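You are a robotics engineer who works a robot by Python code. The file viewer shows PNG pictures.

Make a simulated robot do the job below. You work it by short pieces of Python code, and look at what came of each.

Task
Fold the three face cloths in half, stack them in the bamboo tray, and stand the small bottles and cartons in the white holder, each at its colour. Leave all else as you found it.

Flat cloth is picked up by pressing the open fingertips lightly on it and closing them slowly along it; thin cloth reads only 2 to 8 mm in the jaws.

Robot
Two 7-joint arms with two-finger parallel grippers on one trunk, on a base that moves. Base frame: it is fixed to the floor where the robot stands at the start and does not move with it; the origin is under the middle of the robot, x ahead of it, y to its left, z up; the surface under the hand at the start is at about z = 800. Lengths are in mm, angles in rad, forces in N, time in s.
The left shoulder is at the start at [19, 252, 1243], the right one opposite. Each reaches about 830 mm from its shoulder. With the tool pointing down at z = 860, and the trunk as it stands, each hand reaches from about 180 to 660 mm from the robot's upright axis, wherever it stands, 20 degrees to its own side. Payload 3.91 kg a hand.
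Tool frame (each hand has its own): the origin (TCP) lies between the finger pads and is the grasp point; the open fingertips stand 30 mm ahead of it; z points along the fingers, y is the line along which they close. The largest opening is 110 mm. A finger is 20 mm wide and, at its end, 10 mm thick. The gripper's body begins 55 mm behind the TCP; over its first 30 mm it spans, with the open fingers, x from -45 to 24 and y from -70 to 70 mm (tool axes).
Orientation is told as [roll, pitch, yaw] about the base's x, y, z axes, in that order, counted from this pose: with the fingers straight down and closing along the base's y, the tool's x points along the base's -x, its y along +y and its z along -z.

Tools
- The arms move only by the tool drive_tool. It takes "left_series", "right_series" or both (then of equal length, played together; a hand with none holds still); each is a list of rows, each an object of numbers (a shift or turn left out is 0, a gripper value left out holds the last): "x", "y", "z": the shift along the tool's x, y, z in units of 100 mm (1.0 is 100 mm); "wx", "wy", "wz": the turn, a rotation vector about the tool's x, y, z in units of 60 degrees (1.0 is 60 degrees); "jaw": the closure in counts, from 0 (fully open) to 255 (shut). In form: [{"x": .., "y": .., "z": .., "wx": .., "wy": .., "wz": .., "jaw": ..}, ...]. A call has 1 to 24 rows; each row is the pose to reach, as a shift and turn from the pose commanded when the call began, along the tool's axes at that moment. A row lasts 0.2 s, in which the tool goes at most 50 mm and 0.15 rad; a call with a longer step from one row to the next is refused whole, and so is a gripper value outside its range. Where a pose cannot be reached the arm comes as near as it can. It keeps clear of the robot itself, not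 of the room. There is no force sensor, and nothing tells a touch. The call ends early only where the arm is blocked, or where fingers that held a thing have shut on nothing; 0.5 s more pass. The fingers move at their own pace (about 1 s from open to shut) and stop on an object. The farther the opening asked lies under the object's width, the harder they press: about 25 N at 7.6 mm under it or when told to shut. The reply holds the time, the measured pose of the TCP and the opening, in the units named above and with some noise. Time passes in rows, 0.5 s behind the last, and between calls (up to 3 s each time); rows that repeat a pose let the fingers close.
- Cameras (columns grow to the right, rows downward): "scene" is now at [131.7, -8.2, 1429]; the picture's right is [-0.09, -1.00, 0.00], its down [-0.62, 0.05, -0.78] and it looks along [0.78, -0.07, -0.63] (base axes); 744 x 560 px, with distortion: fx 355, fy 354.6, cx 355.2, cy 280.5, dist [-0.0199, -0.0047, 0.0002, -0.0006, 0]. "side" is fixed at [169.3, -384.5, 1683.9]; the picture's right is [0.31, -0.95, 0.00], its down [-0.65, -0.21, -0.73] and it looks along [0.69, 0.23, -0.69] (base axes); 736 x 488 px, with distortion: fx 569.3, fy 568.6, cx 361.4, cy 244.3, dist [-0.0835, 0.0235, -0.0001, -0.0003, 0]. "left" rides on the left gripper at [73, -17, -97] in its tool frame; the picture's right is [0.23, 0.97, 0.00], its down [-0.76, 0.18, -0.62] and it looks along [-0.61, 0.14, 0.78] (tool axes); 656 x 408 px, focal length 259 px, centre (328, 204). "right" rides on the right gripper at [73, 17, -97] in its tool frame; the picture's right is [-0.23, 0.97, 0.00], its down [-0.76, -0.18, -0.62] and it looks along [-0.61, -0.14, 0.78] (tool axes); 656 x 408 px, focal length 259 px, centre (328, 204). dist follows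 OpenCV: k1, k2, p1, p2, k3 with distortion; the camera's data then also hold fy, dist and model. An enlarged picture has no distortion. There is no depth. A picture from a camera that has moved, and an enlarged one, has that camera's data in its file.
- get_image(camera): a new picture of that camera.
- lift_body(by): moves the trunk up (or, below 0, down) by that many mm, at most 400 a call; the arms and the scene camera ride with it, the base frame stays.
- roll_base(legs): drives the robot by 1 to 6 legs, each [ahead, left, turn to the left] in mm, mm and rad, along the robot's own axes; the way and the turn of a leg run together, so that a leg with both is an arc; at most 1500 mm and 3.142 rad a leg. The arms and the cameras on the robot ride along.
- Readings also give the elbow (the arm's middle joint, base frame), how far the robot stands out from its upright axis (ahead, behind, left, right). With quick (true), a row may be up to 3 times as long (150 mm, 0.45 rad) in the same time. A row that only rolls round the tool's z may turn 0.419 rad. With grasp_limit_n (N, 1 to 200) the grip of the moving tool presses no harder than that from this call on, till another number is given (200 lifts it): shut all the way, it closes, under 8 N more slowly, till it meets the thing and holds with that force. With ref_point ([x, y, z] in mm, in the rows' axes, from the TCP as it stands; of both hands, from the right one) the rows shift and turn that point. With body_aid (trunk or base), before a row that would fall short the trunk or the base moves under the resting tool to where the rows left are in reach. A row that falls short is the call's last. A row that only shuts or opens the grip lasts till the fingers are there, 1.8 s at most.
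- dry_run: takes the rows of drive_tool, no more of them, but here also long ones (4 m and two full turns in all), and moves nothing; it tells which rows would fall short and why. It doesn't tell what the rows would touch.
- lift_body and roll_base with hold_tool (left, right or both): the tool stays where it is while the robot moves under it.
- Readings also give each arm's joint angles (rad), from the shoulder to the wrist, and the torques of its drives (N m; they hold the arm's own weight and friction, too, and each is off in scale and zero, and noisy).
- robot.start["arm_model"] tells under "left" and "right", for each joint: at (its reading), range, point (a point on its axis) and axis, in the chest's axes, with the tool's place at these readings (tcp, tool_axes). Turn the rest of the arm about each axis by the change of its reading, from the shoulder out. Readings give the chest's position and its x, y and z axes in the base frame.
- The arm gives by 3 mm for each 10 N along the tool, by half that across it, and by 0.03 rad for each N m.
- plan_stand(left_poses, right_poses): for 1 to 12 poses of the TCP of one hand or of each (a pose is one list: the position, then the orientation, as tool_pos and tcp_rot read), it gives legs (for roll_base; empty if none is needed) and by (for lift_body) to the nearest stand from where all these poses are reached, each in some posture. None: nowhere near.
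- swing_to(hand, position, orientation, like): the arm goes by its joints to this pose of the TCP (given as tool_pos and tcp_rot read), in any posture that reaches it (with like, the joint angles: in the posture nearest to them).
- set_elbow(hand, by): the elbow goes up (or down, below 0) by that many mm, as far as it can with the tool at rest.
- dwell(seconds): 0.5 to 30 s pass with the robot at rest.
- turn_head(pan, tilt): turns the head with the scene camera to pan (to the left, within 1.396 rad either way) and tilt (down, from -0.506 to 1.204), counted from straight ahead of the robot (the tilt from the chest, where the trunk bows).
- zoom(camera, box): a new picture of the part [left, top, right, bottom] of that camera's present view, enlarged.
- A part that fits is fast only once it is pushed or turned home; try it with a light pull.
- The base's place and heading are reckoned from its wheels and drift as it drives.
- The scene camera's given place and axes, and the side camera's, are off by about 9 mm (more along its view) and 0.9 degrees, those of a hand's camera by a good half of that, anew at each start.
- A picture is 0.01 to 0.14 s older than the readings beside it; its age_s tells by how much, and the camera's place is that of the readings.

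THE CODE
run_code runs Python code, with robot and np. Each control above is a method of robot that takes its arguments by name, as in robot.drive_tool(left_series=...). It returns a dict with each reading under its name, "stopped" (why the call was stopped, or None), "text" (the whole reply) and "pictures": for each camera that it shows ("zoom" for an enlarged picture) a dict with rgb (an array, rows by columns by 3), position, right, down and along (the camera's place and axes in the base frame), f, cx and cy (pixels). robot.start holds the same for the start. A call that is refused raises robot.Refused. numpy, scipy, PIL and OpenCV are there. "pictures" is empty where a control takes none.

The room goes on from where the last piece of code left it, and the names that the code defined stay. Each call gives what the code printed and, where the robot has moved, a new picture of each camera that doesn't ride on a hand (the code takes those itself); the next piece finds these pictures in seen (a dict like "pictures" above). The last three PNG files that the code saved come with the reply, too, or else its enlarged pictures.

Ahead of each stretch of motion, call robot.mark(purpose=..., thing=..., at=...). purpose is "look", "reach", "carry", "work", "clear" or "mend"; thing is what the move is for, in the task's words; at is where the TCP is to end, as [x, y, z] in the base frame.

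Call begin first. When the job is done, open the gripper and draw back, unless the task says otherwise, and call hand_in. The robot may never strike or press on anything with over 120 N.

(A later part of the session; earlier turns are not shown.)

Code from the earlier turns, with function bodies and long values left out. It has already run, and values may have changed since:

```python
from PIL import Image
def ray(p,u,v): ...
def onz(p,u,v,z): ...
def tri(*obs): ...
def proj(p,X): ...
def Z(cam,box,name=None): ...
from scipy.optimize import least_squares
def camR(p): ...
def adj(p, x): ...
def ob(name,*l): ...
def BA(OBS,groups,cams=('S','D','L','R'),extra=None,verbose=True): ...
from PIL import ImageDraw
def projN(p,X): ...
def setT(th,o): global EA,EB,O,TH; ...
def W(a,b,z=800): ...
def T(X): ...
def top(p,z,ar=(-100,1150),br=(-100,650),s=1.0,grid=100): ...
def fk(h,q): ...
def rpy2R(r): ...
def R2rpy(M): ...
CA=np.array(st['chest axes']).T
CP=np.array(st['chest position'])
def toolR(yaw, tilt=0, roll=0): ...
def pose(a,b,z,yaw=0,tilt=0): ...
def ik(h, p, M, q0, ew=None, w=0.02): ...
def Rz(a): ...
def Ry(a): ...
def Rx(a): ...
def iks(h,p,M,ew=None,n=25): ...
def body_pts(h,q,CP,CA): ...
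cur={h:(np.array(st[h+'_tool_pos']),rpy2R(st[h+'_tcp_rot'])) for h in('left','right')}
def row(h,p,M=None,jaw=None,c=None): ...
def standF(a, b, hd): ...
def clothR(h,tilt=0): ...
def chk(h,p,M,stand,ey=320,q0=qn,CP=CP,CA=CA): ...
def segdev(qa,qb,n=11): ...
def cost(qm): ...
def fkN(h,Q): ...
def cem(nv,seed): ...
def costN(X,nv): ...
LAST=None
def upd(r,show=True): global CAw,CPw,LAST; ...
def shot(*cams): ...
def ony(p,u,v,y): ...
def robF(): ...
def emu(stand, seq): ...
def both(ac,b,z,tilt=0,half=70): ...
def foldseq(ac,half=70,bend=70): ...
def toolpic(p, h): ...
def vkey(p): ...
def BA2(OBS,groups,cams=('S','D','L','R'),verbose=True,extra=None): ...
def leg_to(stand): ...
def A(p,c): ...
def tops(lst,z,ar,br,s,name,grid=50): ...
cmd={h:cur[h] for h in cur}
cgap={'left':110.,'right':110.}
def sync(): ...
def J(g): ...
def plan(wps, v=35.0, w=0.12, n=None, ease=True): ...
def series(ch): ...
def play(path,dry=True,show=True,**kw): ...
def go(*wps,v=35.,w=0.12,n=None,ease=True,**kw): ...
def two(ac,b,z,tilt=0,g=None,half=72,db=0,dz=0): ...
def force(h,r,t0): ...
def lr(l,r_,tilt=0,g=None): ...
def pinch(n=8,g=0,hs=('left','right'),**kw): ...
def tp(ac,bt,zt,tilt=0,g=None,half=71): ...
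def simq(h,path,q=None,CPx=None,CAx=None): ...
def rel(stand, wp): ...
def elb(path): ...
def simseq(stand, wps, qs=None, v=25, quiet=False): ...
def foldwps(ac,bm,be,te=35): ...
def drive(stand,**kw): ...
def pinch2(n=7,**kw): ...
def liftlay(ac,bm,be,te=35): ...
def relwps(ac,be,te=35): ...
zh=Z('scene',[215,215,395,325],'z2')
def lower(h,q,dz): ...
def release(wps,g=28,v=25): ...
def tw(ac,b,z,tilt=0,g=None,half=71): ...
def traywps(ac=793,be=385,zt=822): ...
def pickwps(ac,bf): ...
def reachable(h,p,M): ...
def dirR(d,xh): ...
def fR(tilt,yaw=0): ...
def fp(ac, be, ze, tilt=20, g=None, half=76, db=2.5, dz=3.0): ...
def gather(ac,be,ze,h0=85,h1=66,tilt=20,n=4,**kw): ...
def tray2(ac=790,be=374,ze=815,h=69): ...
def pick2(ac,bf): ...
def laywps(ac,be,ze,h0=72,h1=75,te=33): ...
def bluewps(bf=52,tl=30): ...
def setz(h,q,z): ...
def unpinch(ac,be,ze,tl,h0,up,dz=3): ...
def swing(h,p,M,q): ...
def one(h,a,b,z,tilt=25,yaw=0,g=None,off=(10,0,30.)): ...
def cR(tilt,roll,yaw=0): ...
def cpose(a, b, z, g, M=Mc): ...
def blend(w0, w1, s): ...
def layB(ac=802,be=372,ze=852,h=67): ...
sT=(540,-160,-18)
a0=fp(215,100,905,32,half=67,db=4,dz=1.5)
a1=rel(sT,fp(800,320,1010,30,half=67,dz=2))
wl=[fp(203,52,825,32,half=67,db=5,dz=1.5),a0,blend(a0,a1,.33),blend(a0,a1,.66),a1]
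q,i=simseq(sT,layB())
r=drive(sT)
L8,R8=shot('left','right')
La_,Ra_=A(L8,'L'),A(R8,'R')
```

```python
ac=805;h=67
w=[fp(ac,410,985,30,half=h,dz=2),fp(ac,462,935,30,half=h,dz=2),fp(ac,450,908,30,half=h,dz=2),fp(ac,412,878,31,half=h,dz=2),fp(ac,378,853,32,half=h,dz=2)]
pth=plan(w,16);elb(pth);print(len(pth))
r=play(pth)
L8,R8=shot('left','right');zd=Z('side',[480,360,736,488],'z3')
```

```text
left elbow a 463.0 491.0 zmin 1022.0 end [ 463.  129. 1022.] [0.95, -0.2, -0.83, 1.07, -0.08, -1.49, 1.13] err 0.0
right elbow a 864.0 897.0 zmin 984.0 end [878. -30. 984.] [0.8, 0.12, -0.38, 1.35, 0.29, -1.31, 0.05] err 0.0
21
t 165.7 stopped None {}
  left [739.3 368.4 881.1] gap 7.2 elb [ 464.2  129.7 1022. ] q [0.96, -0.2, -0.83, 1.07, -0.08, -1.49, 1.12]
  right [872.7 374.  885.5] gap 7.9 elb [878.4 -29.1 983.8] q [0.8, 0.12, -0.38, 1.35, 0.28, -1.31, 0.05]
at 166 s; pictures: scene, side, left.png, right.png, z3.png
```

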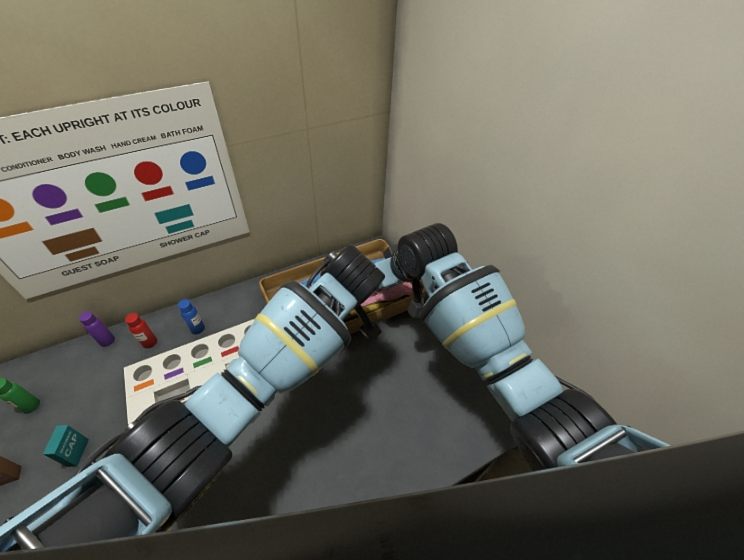

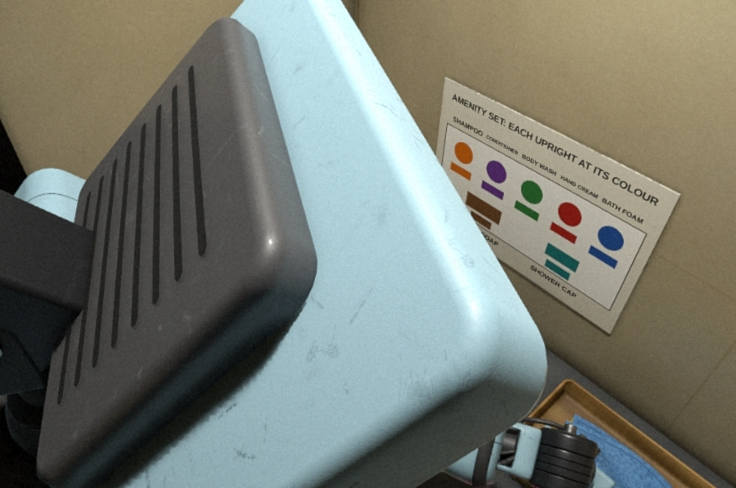

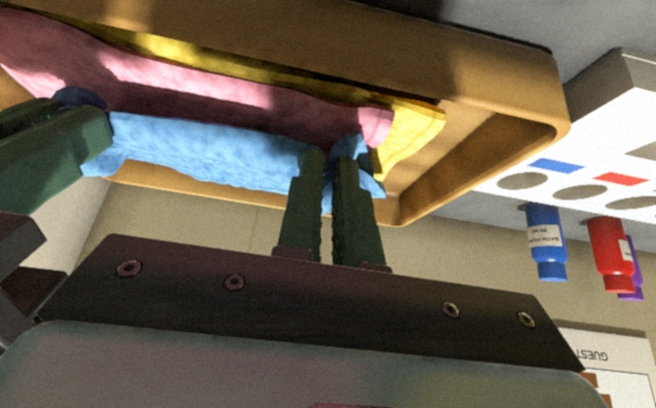

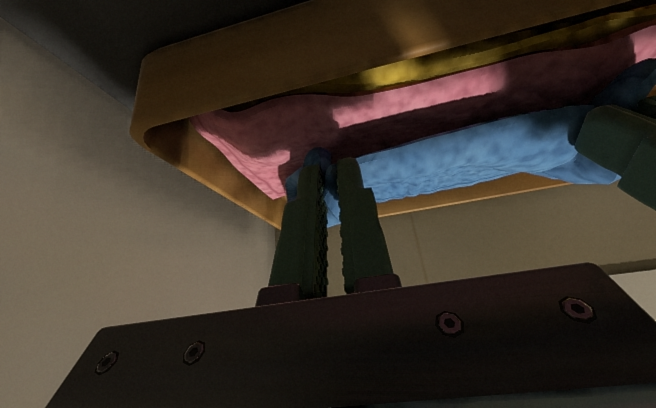

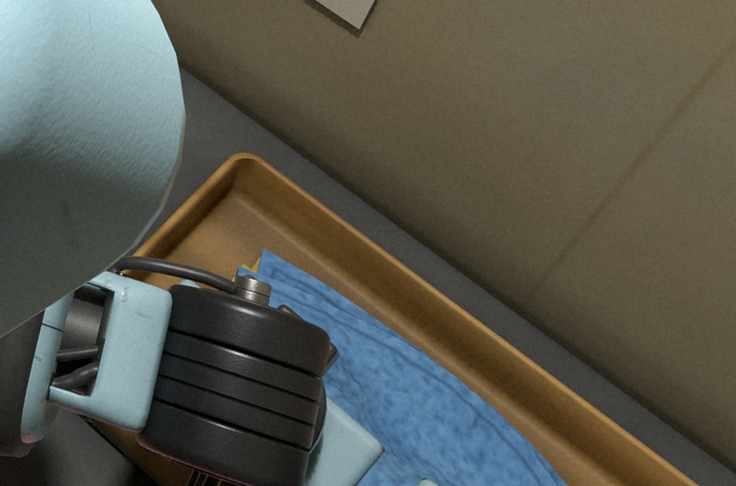

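```python
robot.mark(purpose='clear',thing='blue face cloth',at=fp(790,310,900,30,half=88)['left'][0].tolist())
pth=[fp(805,378,854,32,g,half=hh,dz=2) for g,hh in((35,75),(56,86),(56,90))]
sv=dict(cmd),dict(cgap)
for h in cmd:cmd[h]=pth[-1][h][:2];cgap[h]=56
p2=plan([fp(800,360,880,32,56,half=90,dz=2),fp(780,300,905,32,56,half=90,dz=2)],25);cmd.update(sv[0]);cgap.update(sv[1]);elb(pth+p2)
r=play(pth+p2)
L8,R8=shot('left','right');zd=Z('side',[500,390,700,488],'z2');zs=Z('scene',[255,230,435,365],'z3')
```

```text
left elbow a 415.0 455.0 zmin 980.0 end [415. 109. 980.] [0.79, -0.08, -0.88, 1.63, -0.12, -1.85, 1.12] err 0.0
right elbow a 882.0 897.0 zmin 960.0 end [897. -80. 960.] [0.65, 0.22, -0.34, 1.8, 0.32, -1.57, 0.12] err 0.0
t 167.7 stopped None {}
  left [690.6 289.4 933.6] gap 56.6 elb [415.2 108.7 980.1] q [0.79, -0.08, -0.88, 1.63, -0.12, -1.84, 1.12]
  right [870.7 295.1 937.6] gap 56.0 elb [897.9 -80.3 961.1] q [0.65, 0.22, -0.35, 1.79, 0.32, -1.57, 0.12]
at 168 s; pictures: scene, side, right.png, z2.png, z3.png
```

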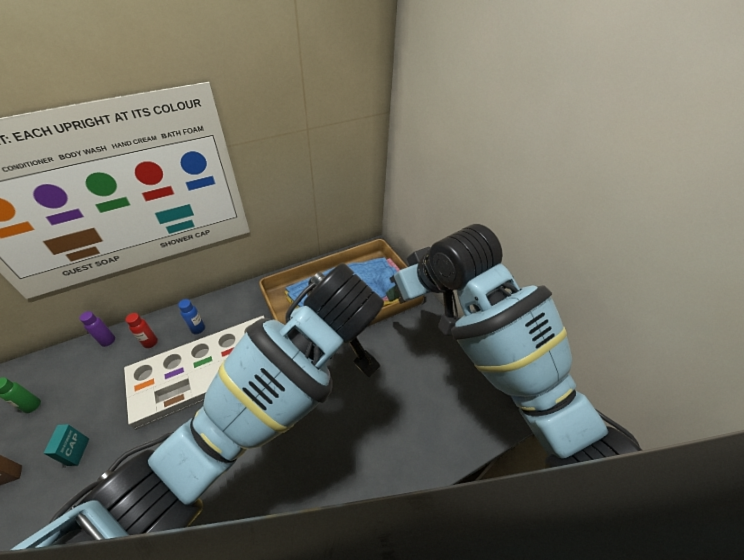

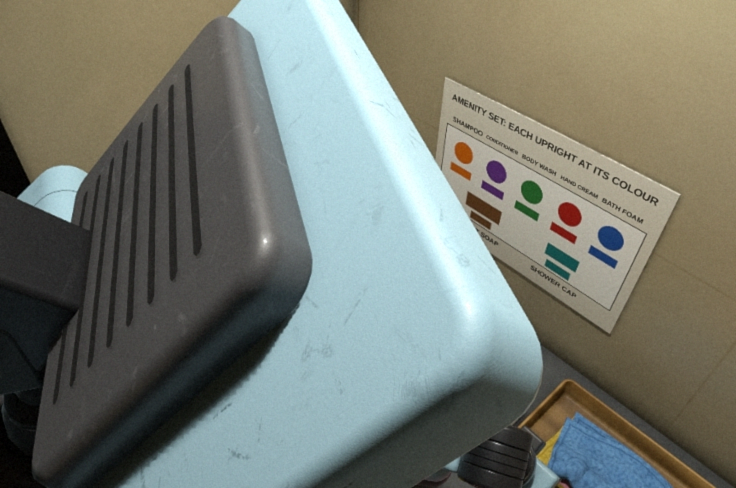

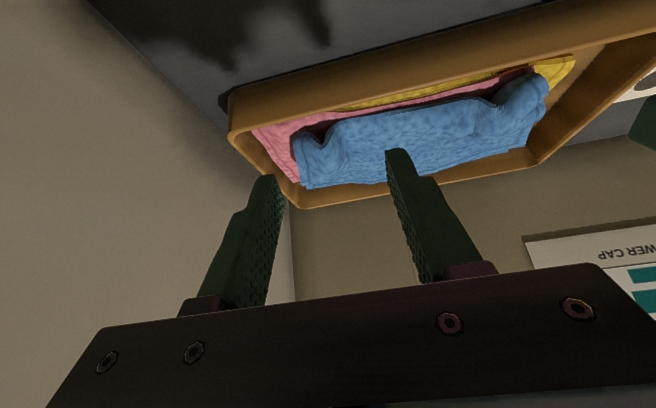

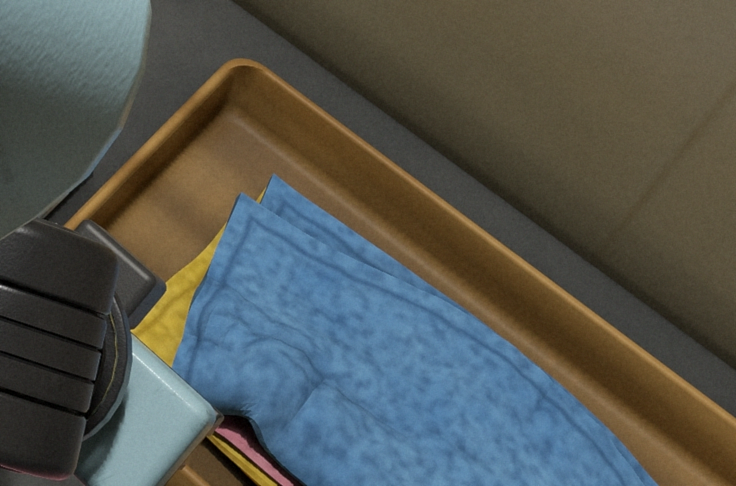

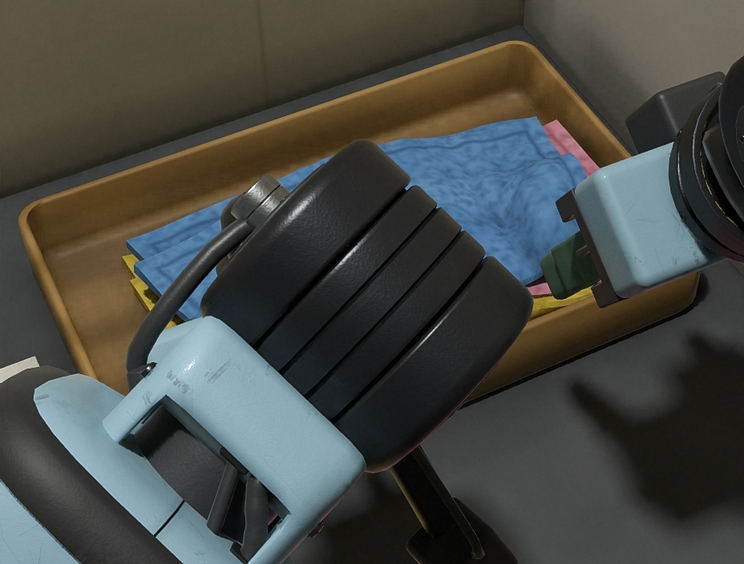

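```python
zl=Z('left',[90,30,410,230],'z1');zr=Z('right',[260,30,580,230],'z2')
```

```text
at 168 s; pictures: z1.png, z2.png
```

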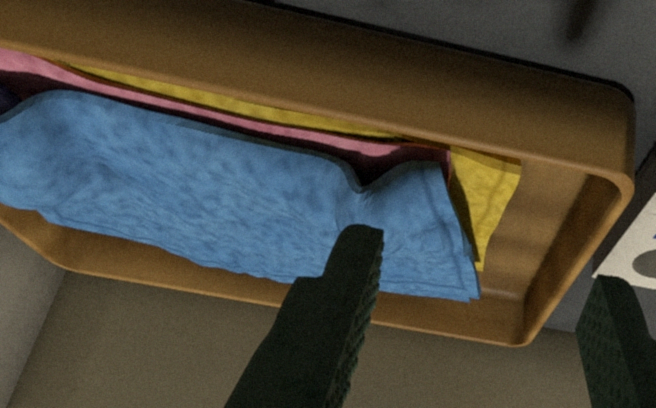

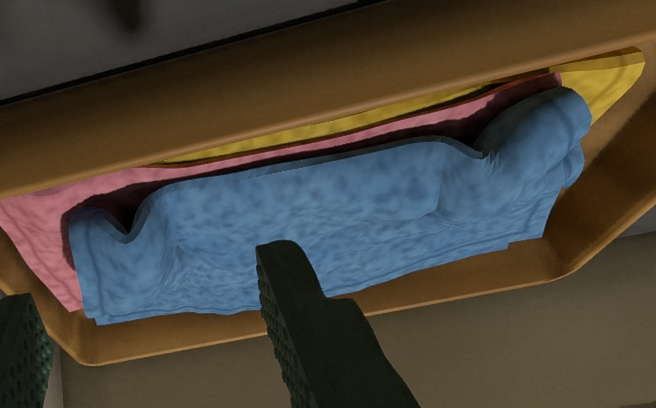

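```python
zlA,zrA=A(zl,'L'),A(zr,'R')
for n,a,b in[('L apex',(362,189),(484,154)),('L end',(441,165),(574,90)),('L infoot',(322,155),(432,138)),('topL',(471,302),(543,238)),('R infoot',(55,92),(172,183)),('pinkL end',(448,150),(560,73))]:
    X,e=tri((zlA,*a),(zrA,*b));print(n,T(X),np.round(e,1))
o,d=ray(zrA,128,238)
for n,uv in[('R apex',(128,238)),('R end',(70,222)),('R outfoot',(90,210))]:
    o,d=ray(zrA,*uv);print(n,[T(o+d*((bb-T(o)[1])/(d[:2]@EB))).round().tolist() for bb in(375,382)])
```

```text
L apex [740.8 378.6 840.5] [2.4 2.4]
L end [709.5 367.9 828.1] [2.7 2.7]
L infoot [759.1 373.5 831.8] [2.5 2.5]
topL [678.5 465.1 841.5] [1.3 1.3]
R infoot [861.7 371.1 830.1] [0.9 0.9]
pinkL end [707.7 372.2 815.8] [2.5 2.5]
R apex [[883.0, 375.0, 850.0], [884.0, 382.0, 846.0]]
R end [[907.0, 375.0, 837.0], [909.0, 382.0, 832.0]]
R outfoot [[898.0, 375.0, 833.0], [900.0, 382.0, 828.0]]
at 168 s; pictures: none, as the robot has not moved
```

```python
def ends(aL,aR,zL,zR,bL=374,bR=380,tl=26,g=0):return {**one('left',aL,bL,zL,tl,0,g),**one('right',aR,bR,zR,tl,0,g)}
w=[ends(712,895,868,872,350,356,28,8),ends(718,903,843,847),ends(718,903,820,824)]
pth=plan(w,20);elb(pth)
robot.mark(purpose='mend',thing='blue face cloth',at=w[-1]['left'][0].tolist())
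r=play(pth);print({h:(cur[h][0]-cmd[h][0]).round(1) for h in cur})
zl=Z('left',[130,50,530,290],'z1');zr=Z('right',[130,50,530,290],'z2')
```

```text
left elbow a 419.0 452.0 zmin 984.0 end [ 452.  129. 1015.] [0.93, -0.17, -0.78, 1.04, -0.01, -1.46, 1.07] err 0.0
right elbow a 887.0 898.0 zmin 965.0 end [ 887.  -14. 1000.] [0.86, 0.13, -0.37, 1.16, 0.34, -1.3, -0.02] err 0.0
t 169.8 stopped None {}
  left [719.  370.2 851.9] gap 0.0 elb [ 454.3  127.3 1015.1] q [0.92, -0.18, -0.77, 1.04, -0.02, -1.46, 1.06]
  right [904.1 376.5 856.6] gap 0.0 elb [888.1 -14.1 999.9] q [0.87, 0.13, -0.37, 1.16, 0.34, -1.3, -0.02]
{'left': array([-0.2, -1. ,  0.6]), 'right': array([-0. , -1.3,  1.3])}
at 170 s; pictures: scene, side, z1.png, z2.png
```

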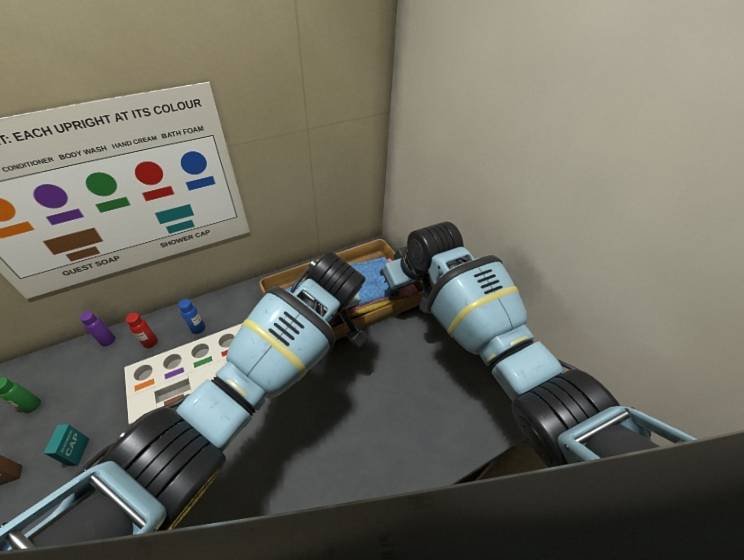

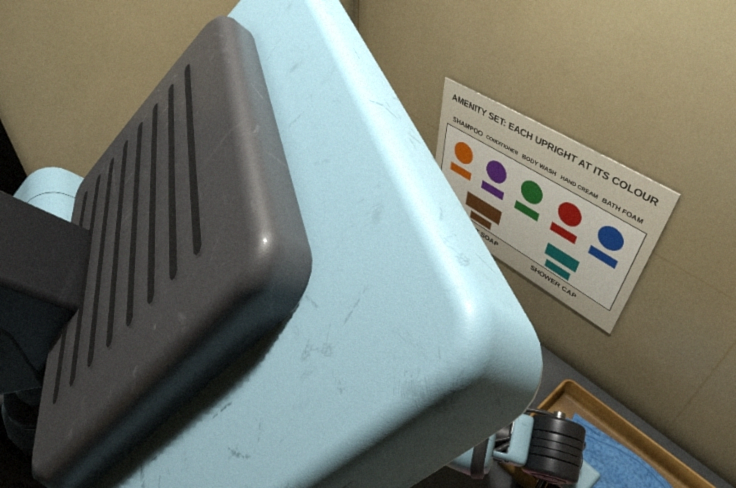

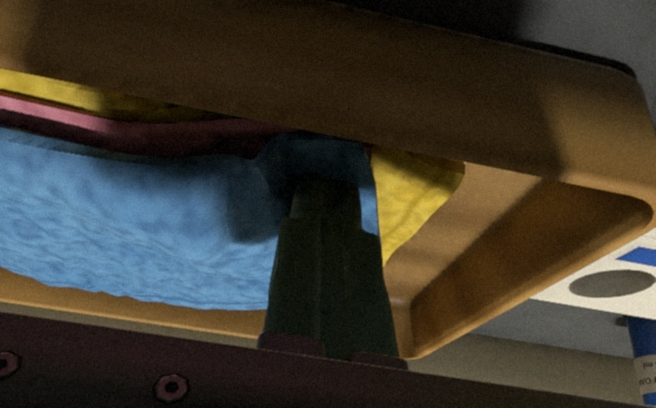

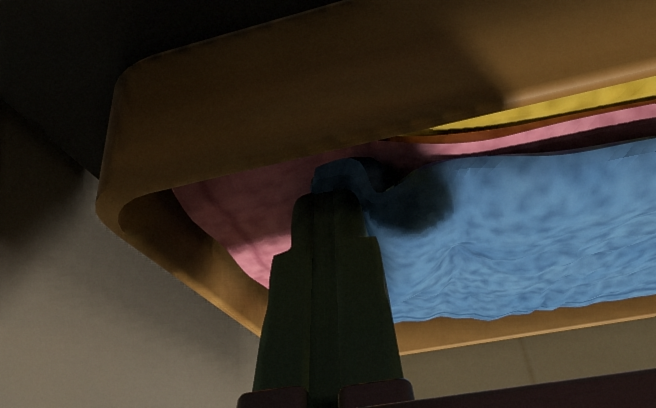

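```python
r=go(ends(692,917,819,823.5),v=7);print({h:(cur[h][0]-cmd[h][0]).round(1) for h in cur})
zl=Z('left',[130,50,530,290],'z1');zr=Z('right',[130,50,530,290],'z2')
```

```text
t 171.3 stopped None {}
  left [692.3 370.1 850.3] gap 0.0 elb [429.2 126.3 999.2] q [0.87, -0.11, -0.76, 1.17, -0.01, -1.5, 1.03]
  right [917.3 376.7 855.4] gap 0.0 elb [ 893.3  -13.2 1003.1] q [0.87, 0.14, -0.36, 1.13, 0.36, -1.28, -0.05]
{'left': array([ 0.1, -0.3, -0. ]), 'right': array([ 0.6, -0.6,  0.6])}
at 171 s; pictures: scene, side, z1.png, z2.png
```

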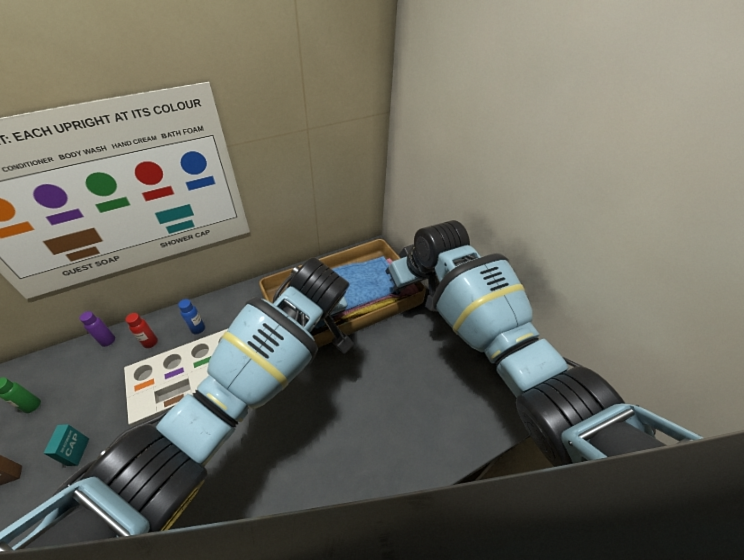

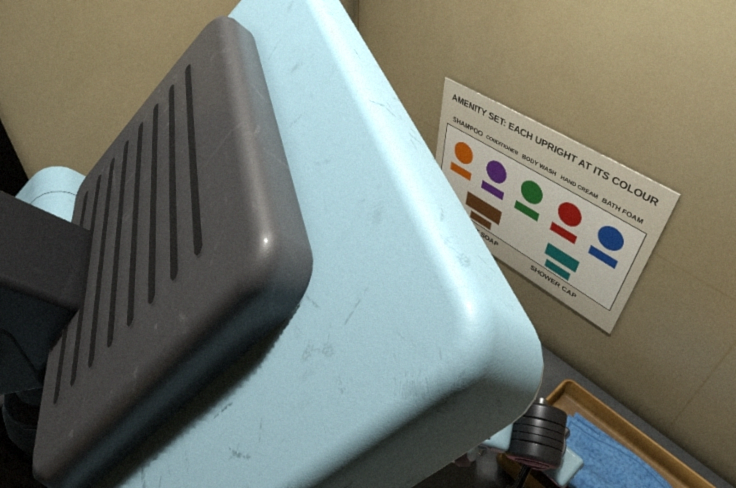

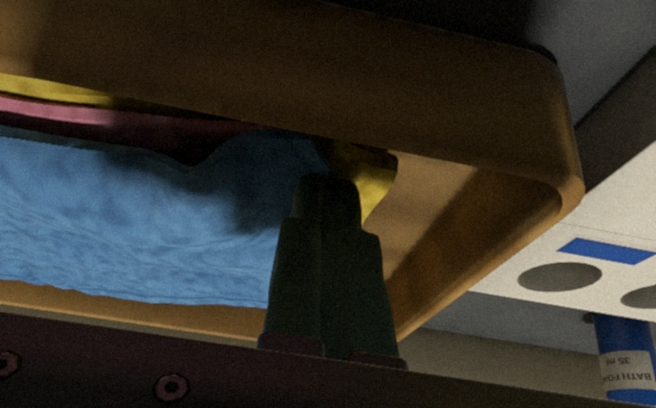

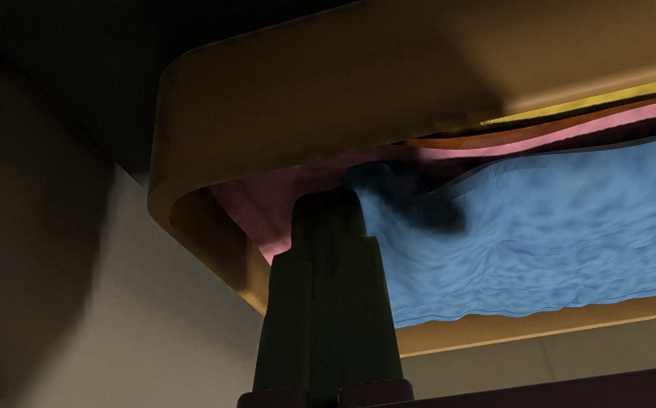

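```python
ITEM={'blue':(482,494),'red':(386,503),'green':(174.5,451),'purple':(306,545),'orange':(86,424)}
HOLE={'orange':(376.6,413.2),'purple':(429.2,414),'green':(481.8,414.9),'red':(534.3,415.7),'blue':(586.9,416.5)}
def tcp(h,a,b,z,tilt=25,yaw=0,g=None):return {h:(W(a,b,z),fR(tilt,yaw),g)}
sNow=(543.8,-162.8,-17.9)
for sK in[(470,-110,0),(490,-100,0),(480,-100,-5)]:
    Rr,t=standF(*sK);CPx=t+Rr@CP;CAx=Rr@CA
    for yaw,pos in((45,(730,250,915)),(40,(740,260,915))):
        e=tcp('right',*pos,32,yaw)['right']
        q,err=ik('right',CAx.T@(e[0]-CPx),CAx.T@e[1],np.array([.5,.2,-.5,2,.3,-1.7,.8]),lambda pts:0.05*(T(CPx+CAx@pts[3])[0]-830),w=.005);print(q.round(2).tolist(),round(err,1),T(CPx+CAx@fk('right',q)[2][3]))
    e=tcp('left',470,450,930,28,-15)['left']
    q,err=ik('left',CAx.T@(e[0]-CPx),CAx.T@e[1],np.array([.9,-.1,-.6,1.2,0,-1.5,.6]),lambda pts:0.05*(T(CPx+CAx@pts[3])[0]-270),w=.005);print(q.round(2).tolist(),round(err,1),T(CPx+CAx@fk('left',q)[2][3]))
    qq={'left':q,'right':np.array(LAST['right_joint angles'])}
    for n,yp,yh in(('blue',-15,-12),('red',-10,-10),('green',5,-8),('purple',-5,-5),('orange',15,-5)):
        a,b=ITEM[n];ha,hb=HOLE[n]
        qq,_=simseq(sK,[tcp('left',a,b-30,925,28,yp),tcp('left',a,b,860,28,yp),tcp('left',a,b,925,28,yp),tcp('left',ha,hb,925,28,yh),tcp('left',ha,hb,863,28,yh),tcp('left',ha,hb-30,925,28,yh)],qq)
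```

```text
[0.11, 0.32, 0.11, 2.27, 0.72, -1.69, -0.52] 0.0 [830.1 -89.4 926.5]
[0.13, 0.32, 0.11, 2.25, 0.69, -1.68, -0.46] 0.0 [830.1 -85.7 926.5]
[0.87, -0.11, -0.6, 1.4, 0.12, -1.54, 0.38] 0.0 [270.  131.2 998.4]
(470, -110, 0) left elb a 279.0 350.0 z 1004.0 q2min -0.35 q4 0.97..1.31 q6min -1.56 err 0.0
(470, -110, 0) left elb a 226.0 330.0 z 981.0 q2min -0.28 q4 1.15..1.52 q6min -1.63 err 0.0
(470, -110, 0) left elb a 109.0 294.0 z 946.0 q2min -0.17 q4 1.39..1.93 q6min -1.74 err 0.0
(470, -110, 0) left elb a 195.0 265.0 z 956.0 q2min -0.09 q4 0.98..1.73 q6min -1.71 err 0.0
(470, -110, 0) left elb a 75.0 230.0 z 941.0 q2min 0.01 q4 1.60..2.01 q6min -1.76 err 0.0
[0.1, 0.26, 0.08, 2.31, 0.66, -1.72, -0.51] 0.0 [830.1 -85.9 920.4]
[0.11, 0.26, 0.09, 2.3, 0.62, -1.7, -0.46] 0.0 [830.1 -82.2 920.4]
[0.84, -0.04, -0.61, 1.49, 0.15, -1.57, 0.39] 0.0 [270.  135.1 989.7]
(490, -100, 0) left elb a 279.0 350.0 z 991.0 q2min -0.28 q4 1.10..1.42 q6min -1.61 err 0.0
(490, -100, 0) left elb a 226.0 331.0 z 972.0 q2min -0.22 q4 1.24..1.60 q6min -1.66 err 0.0
(490, -100, 0) left elb a 110.0 294.0 z 945.0 q2min -0.11 q4 1.48..1.98 q6min -1.74 err 0.0
(490, -100, 0) left elb a 196.0 265.0 z 951.0 q2min -0.03 q4 1.07..1.80 q6min -1.73 err 0.0
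(490, -100, 0) left elb a 76.0 229.0 z 942.0 q2min 0.08 q4 1.62..2.05 q6min -1.76 err 0.0
[0.18, 0.29, -0.02, 2.24, 0.68, -1.71, -0.52] 0.0 [830.1 -87.6 923.4]
[0.2, 0.29, -0.01, 2.22, 0.65, -1.69, -0.46] 0.0 [830.1 -84.  923.6]
[0.78, -0.02, -0.53, 1.57, 0.1, -1.61, 0.39] 0.0 [270.  141.1 977.9]
(480, -100, -5) left elb a 279.0 350.0 z 981.0 q2min -0.25 q4 1.20..1.49 q6min -1.64 err 0.0
(480, -100, -5) left elb a 225.0 332.0 z 963.0 q2min -0.20 q4 1.34..1.68 q6min -1.69 err 0.0
(480, -100, -5) left elb a 110.0 296.0 z 936.0 q2min -0.10 q4 1.55..2.05 q6min -1.78 err 0.0
(480, -100, -5) left elb a 193.0 266.0 z 942.0 q2min -0.01 q4 1.20..1.87 q6min -1.76 err 0.0
(480, -100, -5) left elb a 77.0 231.0 z 933.0 q2min 0.08 q4 1.71..2.13 q6min -1.79 err 0.0
at 171 s; pictures: none, as the robot has not moved
```

```python
sK=(490,-128,0)
tg=rel(sK,{**tcp('left',470,425,945,28,-12,44),**tcp('right',697,243,925,32,40,110)})
up=ends(692,915,850,854,368,374,26,6)
mid={'left':(W(700,365,915),fR(27,-10),25),'right':(W(893,300,925),fR(30,8),50)}
pth=plan([up,mid,tg],28);elb(pth)
o=simq('right',pth);print([T(CPw+CAw@fk('right',x[0])[2][5]).round().tolist() for x in o[::3]])
```

```text
left elbow a 392.0 428.0 zmin 1000.0 end [ 392.  158. 1011.] [0.94, 0.03, -0.75, 1.48, 0.27, -1.58, 0.56] err 0.0
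right elbow a 896.0 940.0 zmin 945.0 end [ 940. -238.  947.] [0.2, 0.49, -0.19, 2.3, 0.65, -1.57, -0.13] err 0.0
[[916.0, 291.0, 1042.0], [910.0, 245.0, 1083.0], [902.0, 164.0, 1088.0], [897.0, 90.0, 1087.0], [893.0, 34.0, 1086.0]]
at 171 s; pictures: none, as the robot has not moved
```

```python
tg['right']=(W(890,335,945),fR(30,5),80);mid['right']=(W(905,355,915),fR(28,2),40)
pth=plan([up,mid,tg],28);elb(pth)
robot.mark(purpose='clear',thing='blue face cloth',at=tg['left'][0].tolist())
r=play(pth)
robot.mark(purpose='reach',thing='blue bottle',at=W(470,425,945).tolist())
r=drive(sK)
e=tcp('right',715,245,925,32,42,110);pth=plan([e],35);elb(pth)
zs=Z('scene',[400,230,640,400],'z3');zd=Z('side',[500,390,700,488],'z2')
```

```text
left elbow a 392.0 428.0 zmin 999.0 end [ 392.  158. 1011.] [0.94, 0.03, -0.75, 1.48, 0.27, -1.58, 0.56] err 0.0
right elbow a 896.0 908.0 zmin 987.0 end [908. -42. 987.] [0.79, 0.21, -0.34, 1.59, 0.41, -1.55, -0.01] err 0.0
t 173.2 stopped None {}
  left [695.8 370.3 945.3] gap 44.7 elb [ 391.1  159.7 1010.9] q [0.94, 0.03, -0.76, 1.48, 0.27, -1.58, 0.56]
  right [891.3 335.8 945. ] gap 80.3 elb [908.8 -41.5 987.1] q [0.79, 0.21, -0.34, 1.58, 0.42, -1.55, -0.01]
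t 175.0 stopped None {}
  left [470.9 425.7 944.3] gap 44.7 elb [ 246.2  131.1 1011. ] q [0.94, 0.03, -0.76, 1.48, 0.27, -1.58, 0.56]
  right [666.9 452.7 944.6] gap 80.3 elb [799.6  98.4 986.9] q [0.79, 0.21, -0.34, 1.58, 0.42, -1.55, -0.01]
stand [ 488.2 -127.9] 0.3 [620.0, 280.0, 320.0, 380.0]
right elbow a 808.0 900.0 zmin 948.0 end [900. -81. 952.] [0.19, 0.52, -0.13, 2.28, 0.72, -1.56, -0.2] err 0.0
at 175 s; pictures: scene, side, z3.png, z2.png
```

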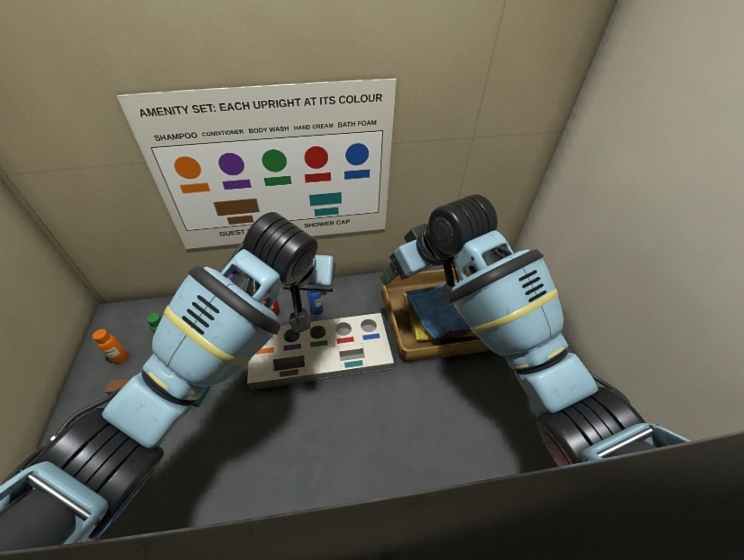

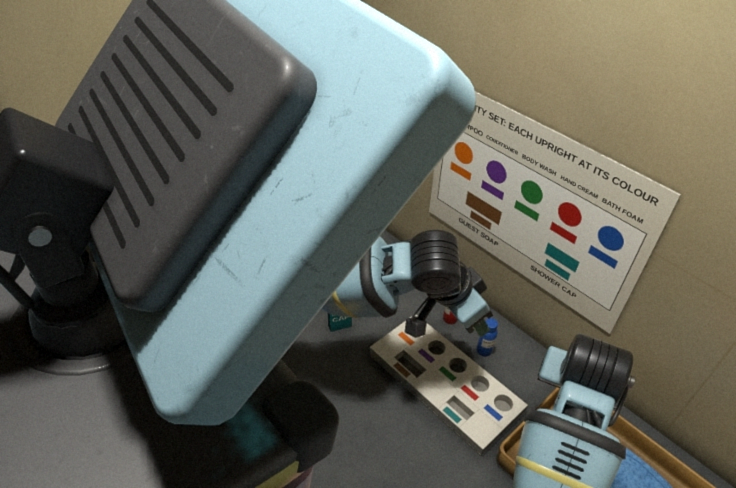

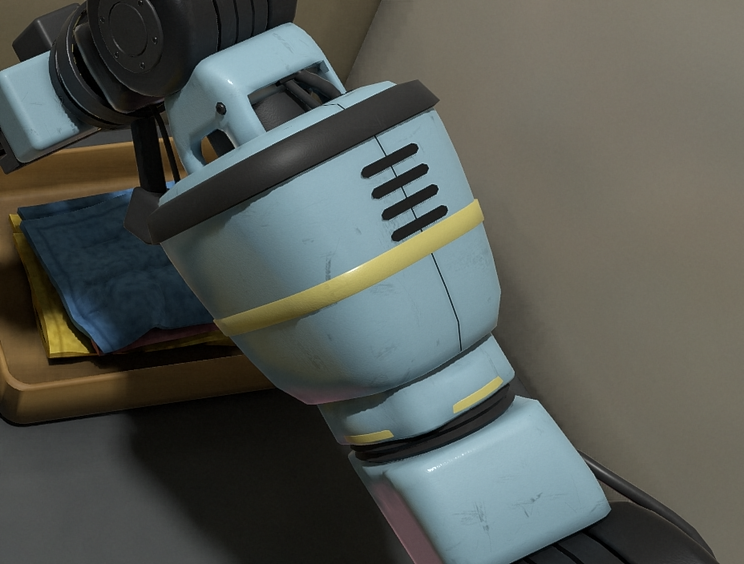

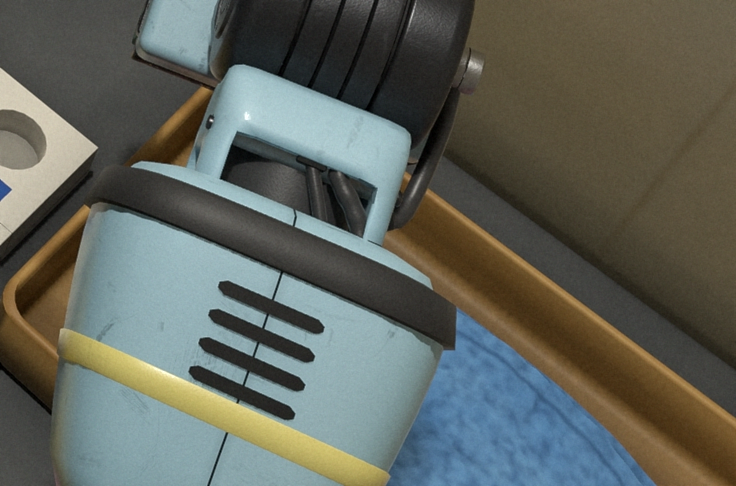

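```python
e=tcp('right',715,245,925,32,42)['right']
qP,err=ik('right',CAw.T@(e[0]-CPw),CAw.T@e[1],np.array([.13,.32,.1,2.25,.7,-1.7,-.46]),lambda pts:0.05*(T(CPw+CAw@pts[3])[0]-850),w=.005);print(qP.round(2).tolist(),err)
q=np.array(LAST['right_joint angles'])
for s in np.linspace(0,1,5):print({k:T(v).round().tolist() for k,v in body_pts('right',q+(qP-q)*s,CPw,CAw).items()})
robot.mark(purpose='clear',thing='bamboo tray',at=e[0].tolist())
r=swing('right',e[0],e[1],qP)
LK,RK=shot('left','right');zs=Z('scene',[375,250,575,380],'z3')
```

```text
[0.17, 0.34, -0.03, 2.28, 0.65, -1.68, -0.35] 8.2619653312613e-05
{'elb': [799.0, 99.0, 987.0], 'wr': [703.0, 365.0, 1110.0], 'tip': [661.0, 466.0, 919.0], 'cam': [694.0, 343.0, 993.0]}
{'elb': [812.0, 56.0, 961.0], 'wr': [727.0, 322.0, 1094.0], 'tip': [670.0, 418.0, 904.0], 'cam': [716.0, 298.0, 977.0]}
{'elb': [825.0, 10.0, 942.0], 'wr': [749.0, 274.0, 1084.0], 'tip': [682.0, 367.0, 896.0], 'cam': [738.0, 250.0, 967.0]}
{'elb': [837.0, -38.0, 932.0], 'wr': [768.0, 223.0, 1081.0], 'tip': [694.0, 313.0, 895.0], 'cam': [759.0, 200.0, 964.0]}
{'elb': [850.0, -86.0, 929.0], 'wr': [782.0, 170.0, 1086.0], 'tip': [704.0, 257.0, 900.0], 'cam': [778.0, 149.0, 969.0]}
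t 176.8 stopped None {}
  left [470.9 425.3 944.4] gap 44.7 elb [ 246.6  131.3 1011.9] q [0.94, 0.03, -0.76, 1.48, 0.27, -1.57, 0.56]
  right [715.3 244.9 925.4] gap 80.3 elb [903.1 -80.8 953. ] q [0.19, 0.52, -0.14, 2.28, 0.73, -1.55, -0.2]
at 177 s; pictures: scene, side, left.png, right.png, z3.png
```

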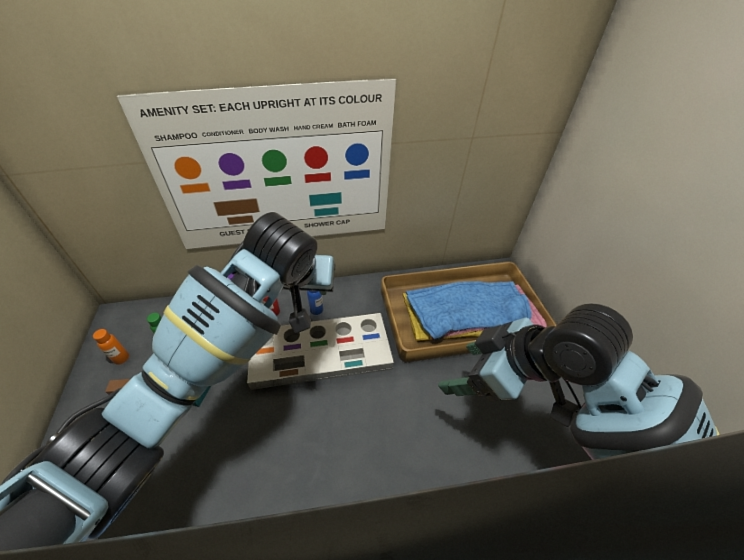

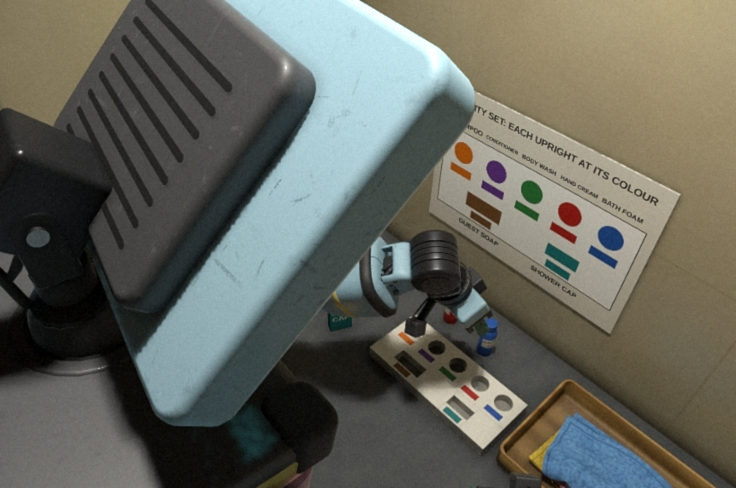

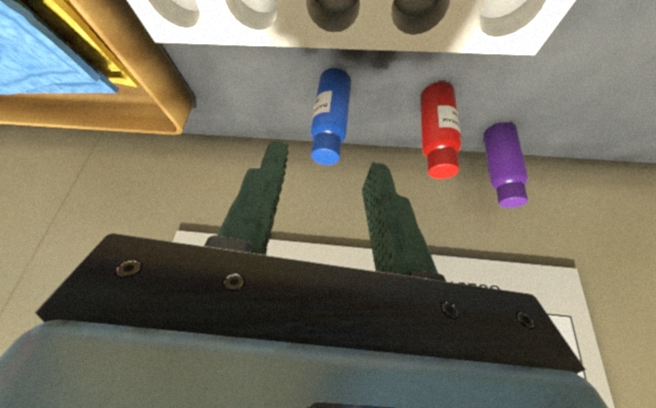

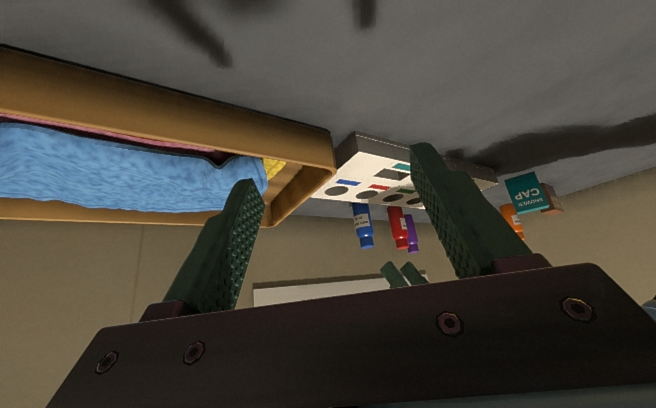

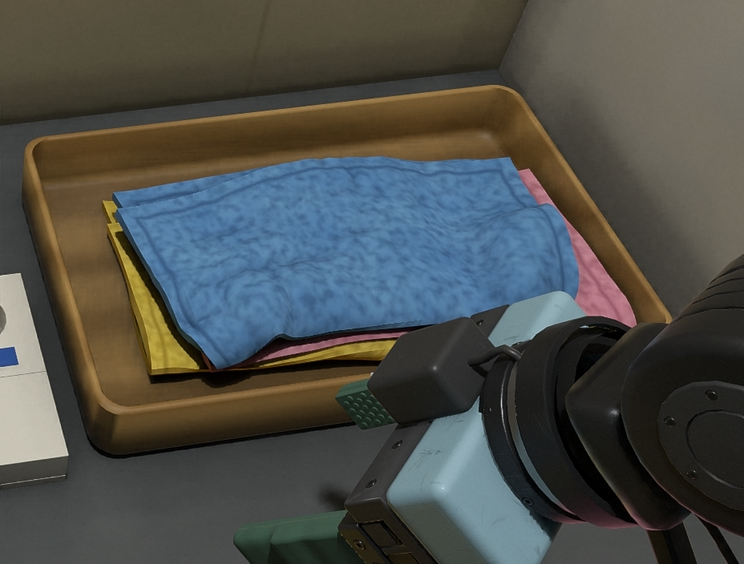

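```python
zl=Z('left',[270,0,550,220],'z1');zr=Z('right',[310,150,440,260],'z2');zs=Z('scene',[240,280,410,400],'z3')
```

```text
at 177 s; pictures: z1.png, z2.png, z3.png
```

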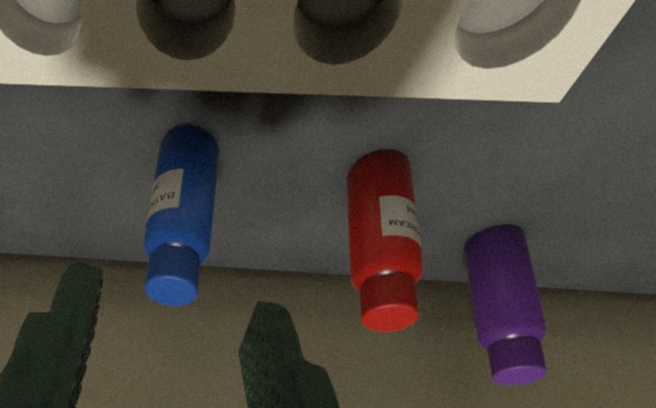

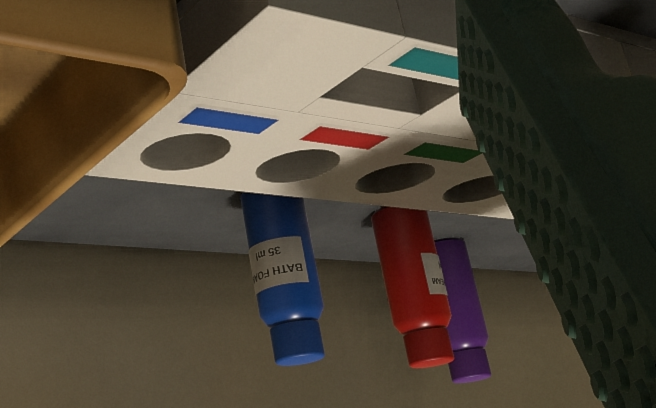

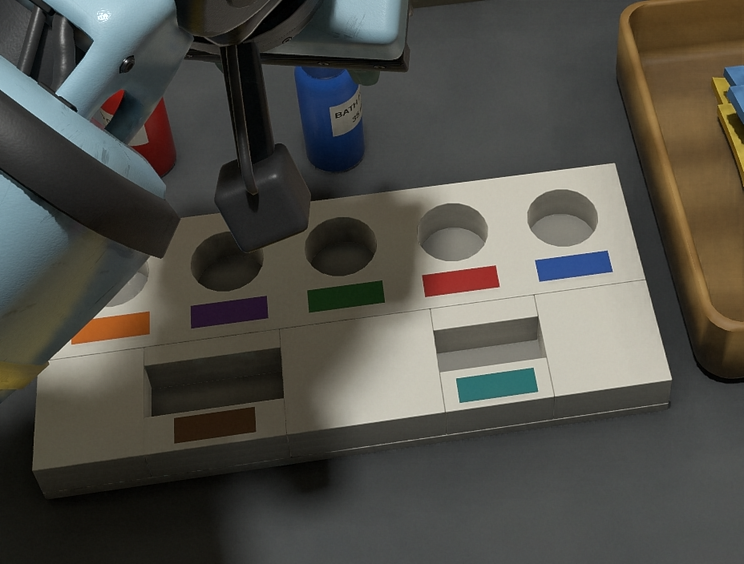

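```python
zhA=A(zh,'S');zsA=A(zs,'S')
top(zhA,818.5,(335,635),(305,465),4,grid=20).save('t1.png');top(zsA,818.5,(335,635),(305,465),4,grid=20).save('t2.png')
print([T(onz(zhA,u,v,818.5)) for u,v in[(146,458),(156,293),(626,243),(665,397)]])
```

```text
[array([340.7, 317.9, 818.5]), array([337. , 438.9, 818.5]), array([609.4, 446.6, 818.5]), array([612.6, 325.6, 818.5])]
at 177 s; pictures: t1.png, t2.png
```

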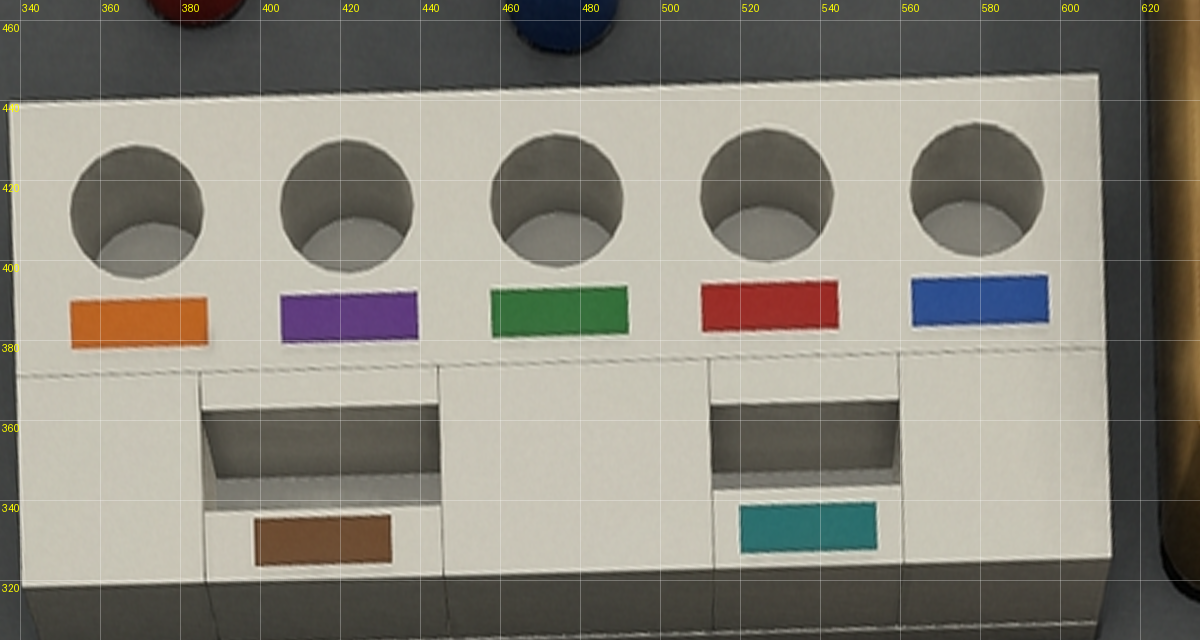

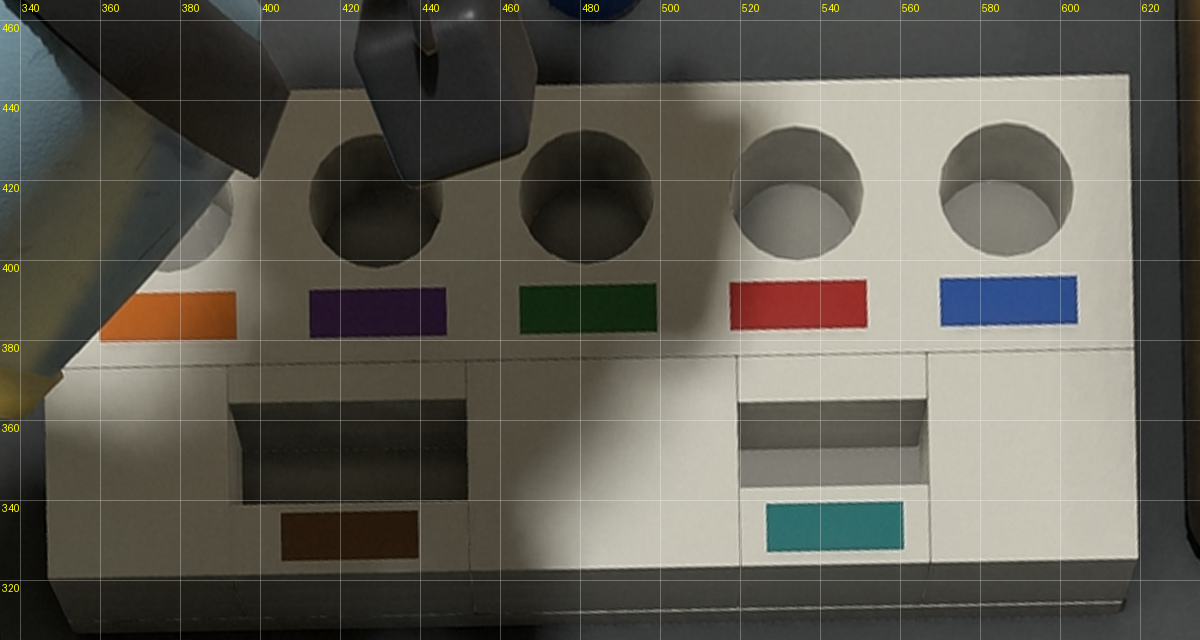

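```python
ang=np.arctan2(212-190,977-137)
def hp(u,v):
    d=np.array([u-557,201-v])/4.;c,s=np.cos(ang),np.sin(ang);return np.array([c*d[0]+s*d[1],-s*d[0]+c*d[1]])
HC={k:hp(*v) for k,v in dict(FL=(22,587),BL=(9,102),BR=(1098,73),FR=(1112,557)).items()}
SL={'soap':np.array([hp(*v) for v in[(202,411),(439,404),(440,505),(205,512)]]),'cap':np.array([hp(*v) for v in[(711,406),(898,400),(900,485),(713,490)]])}
print(HC,SL)
HU={'orange':-105,'purple':-52.5,'green':0,'red':52.5,'blue':105}
def H2W(x,uv,dz=0):
    c,s=np.cos(x[3]),np.sin(x[3]);return W(x[0]+c*uv[0]-s*uv[1],x[1]+s*uv[0]+c*uv[1],x[2]+dz)
def W2H(x,X):
    t=T(X)-x[:3];c,s=np.cos(x[3]),np.sin(x[3]);return np.array([c*t[0]+s*t[1],-s*t[0]+c*t[1],t[2]])
def fitH(p,rims={},pts=[],lines=[],x0=(481,415,818,.02),zp=None):
    def f(x):
        r=[];g=lambda uv:W2H(x,onz(p,*uv,x[2]))[:2]
        for n,l in rims.items():r+=[np.linalg.norm(g(uv)-[HU[n],0])-16.6 for uv in l]
        for m,uv in pts:r+=list(g(uv)-m)
        for ax,val,uv in lines:r.append(g(uv)[ax]-val)
        if zp:r.append((x[2]-zp[0])/zp[1]*.5)
        return r
    s=least_squares(f,x0);print('H',s.x[:3],round(np.degrees(s.x[3]),2),'res',np.round(s.fun,1));return s.x
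zlA=A(zl,'L')
HL=fitH(zlA,{'red':[(45,54),(10,35),(78,30)],'green':[(187,59),(140,20),(233,20)],'purple':[(340,63),(296,25),(395,20)],'orange':[(490,67),(456,35),(565,20)]},[(HC['BL'],(559,102))],[(1,30.2,(0,83)),(0,-136.3,(635,0))])
def circ(c,r,n=48):t=np.linspace(0,2*np.pi,n);return np.array(c)+r*np.c_[np.cos(t),np.sin(t),0*t]
def over(p,curves,name,sc=1.5):
    im=Image.fromarray(p['rgb']).resize((int(p['rgb'].shape[1]*sc),int(p['rgb'].shape[0]*sc)),Image.BICUBIC);d=ImageDraw.Draw(im)
    for c in curves:
        u,v=projN(p,np.array(c));d.line(list(zip((u+.5)*sc-.5,(v+.5)*sc-.5)),fill=(0,255,0),width=1)
    im.save(name+'.png')
def holdcur(x):return [circ(H2W(x,(u,0)),16.6) for u in HU.values()]+[[H2W(x,HC[k]) for k in('FL','BL','BR','FR','FL')]]+[[H2W(x,q) for q in list(s)+[s[0]]] for s in SL.values()]
zt_=HL[2]-25
for n,cap,base in(('blue',(171,291),(188,126)),('red',(389,318),(385,151)),('purple',(519,375),(503,226))):
    print(n,[T(onz(zlA,*cap,zt_+hh)).round(1).tolist() for hh in(80,82,84)],'base front',T(onz(zlA,*base,zt_+1)))
```

```text
{'FL': array([-136.2,  -93. ]), 'BL': array([-136.3,   28.3]), 'BR': array([136. ,  28.4]), 'FR': array([136.4, -92.6])} {'soap': array([[-90.1, -50.2],
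       [-30.8, -50. ],
       [-31.2, -75.2],
       [-90. , -75.4]]), 'cap': array([[ 37.1, -52.2],
       [ 83.9, -52. ],
       [ 83.9, -73.2],
       [ 37.1, -73.2]])}
H [481.4 412.6 816. ] 1.28 res [ 0.7 -0.4 -0.4  0.7 -0.  -0.2  0.4 -0.6 -0.2 -0.1 -0.2 -1.  -0.4 -0.1
 -0.7 -0.3]
blue [[482.1, 498.6, 871.0], [481.8, 495.6, 873.0], [481.6, 492.6, 875.0]] base front [482.4 477.1 792. ]
red [[382.6, 505.6, 871.0], [383.9, 502.5, 873.0], [385.3, 499.4, 875.0]] base front [387.7 483.7 792. ]
purple [[297.9, 550.0, 871.0], [300.6, 546.2, 873.0], [303.4, 542.3, 875.0]] base front [307.4 526.8 792. ]
at 177 s; pictures: none, as the robot has not moved
```

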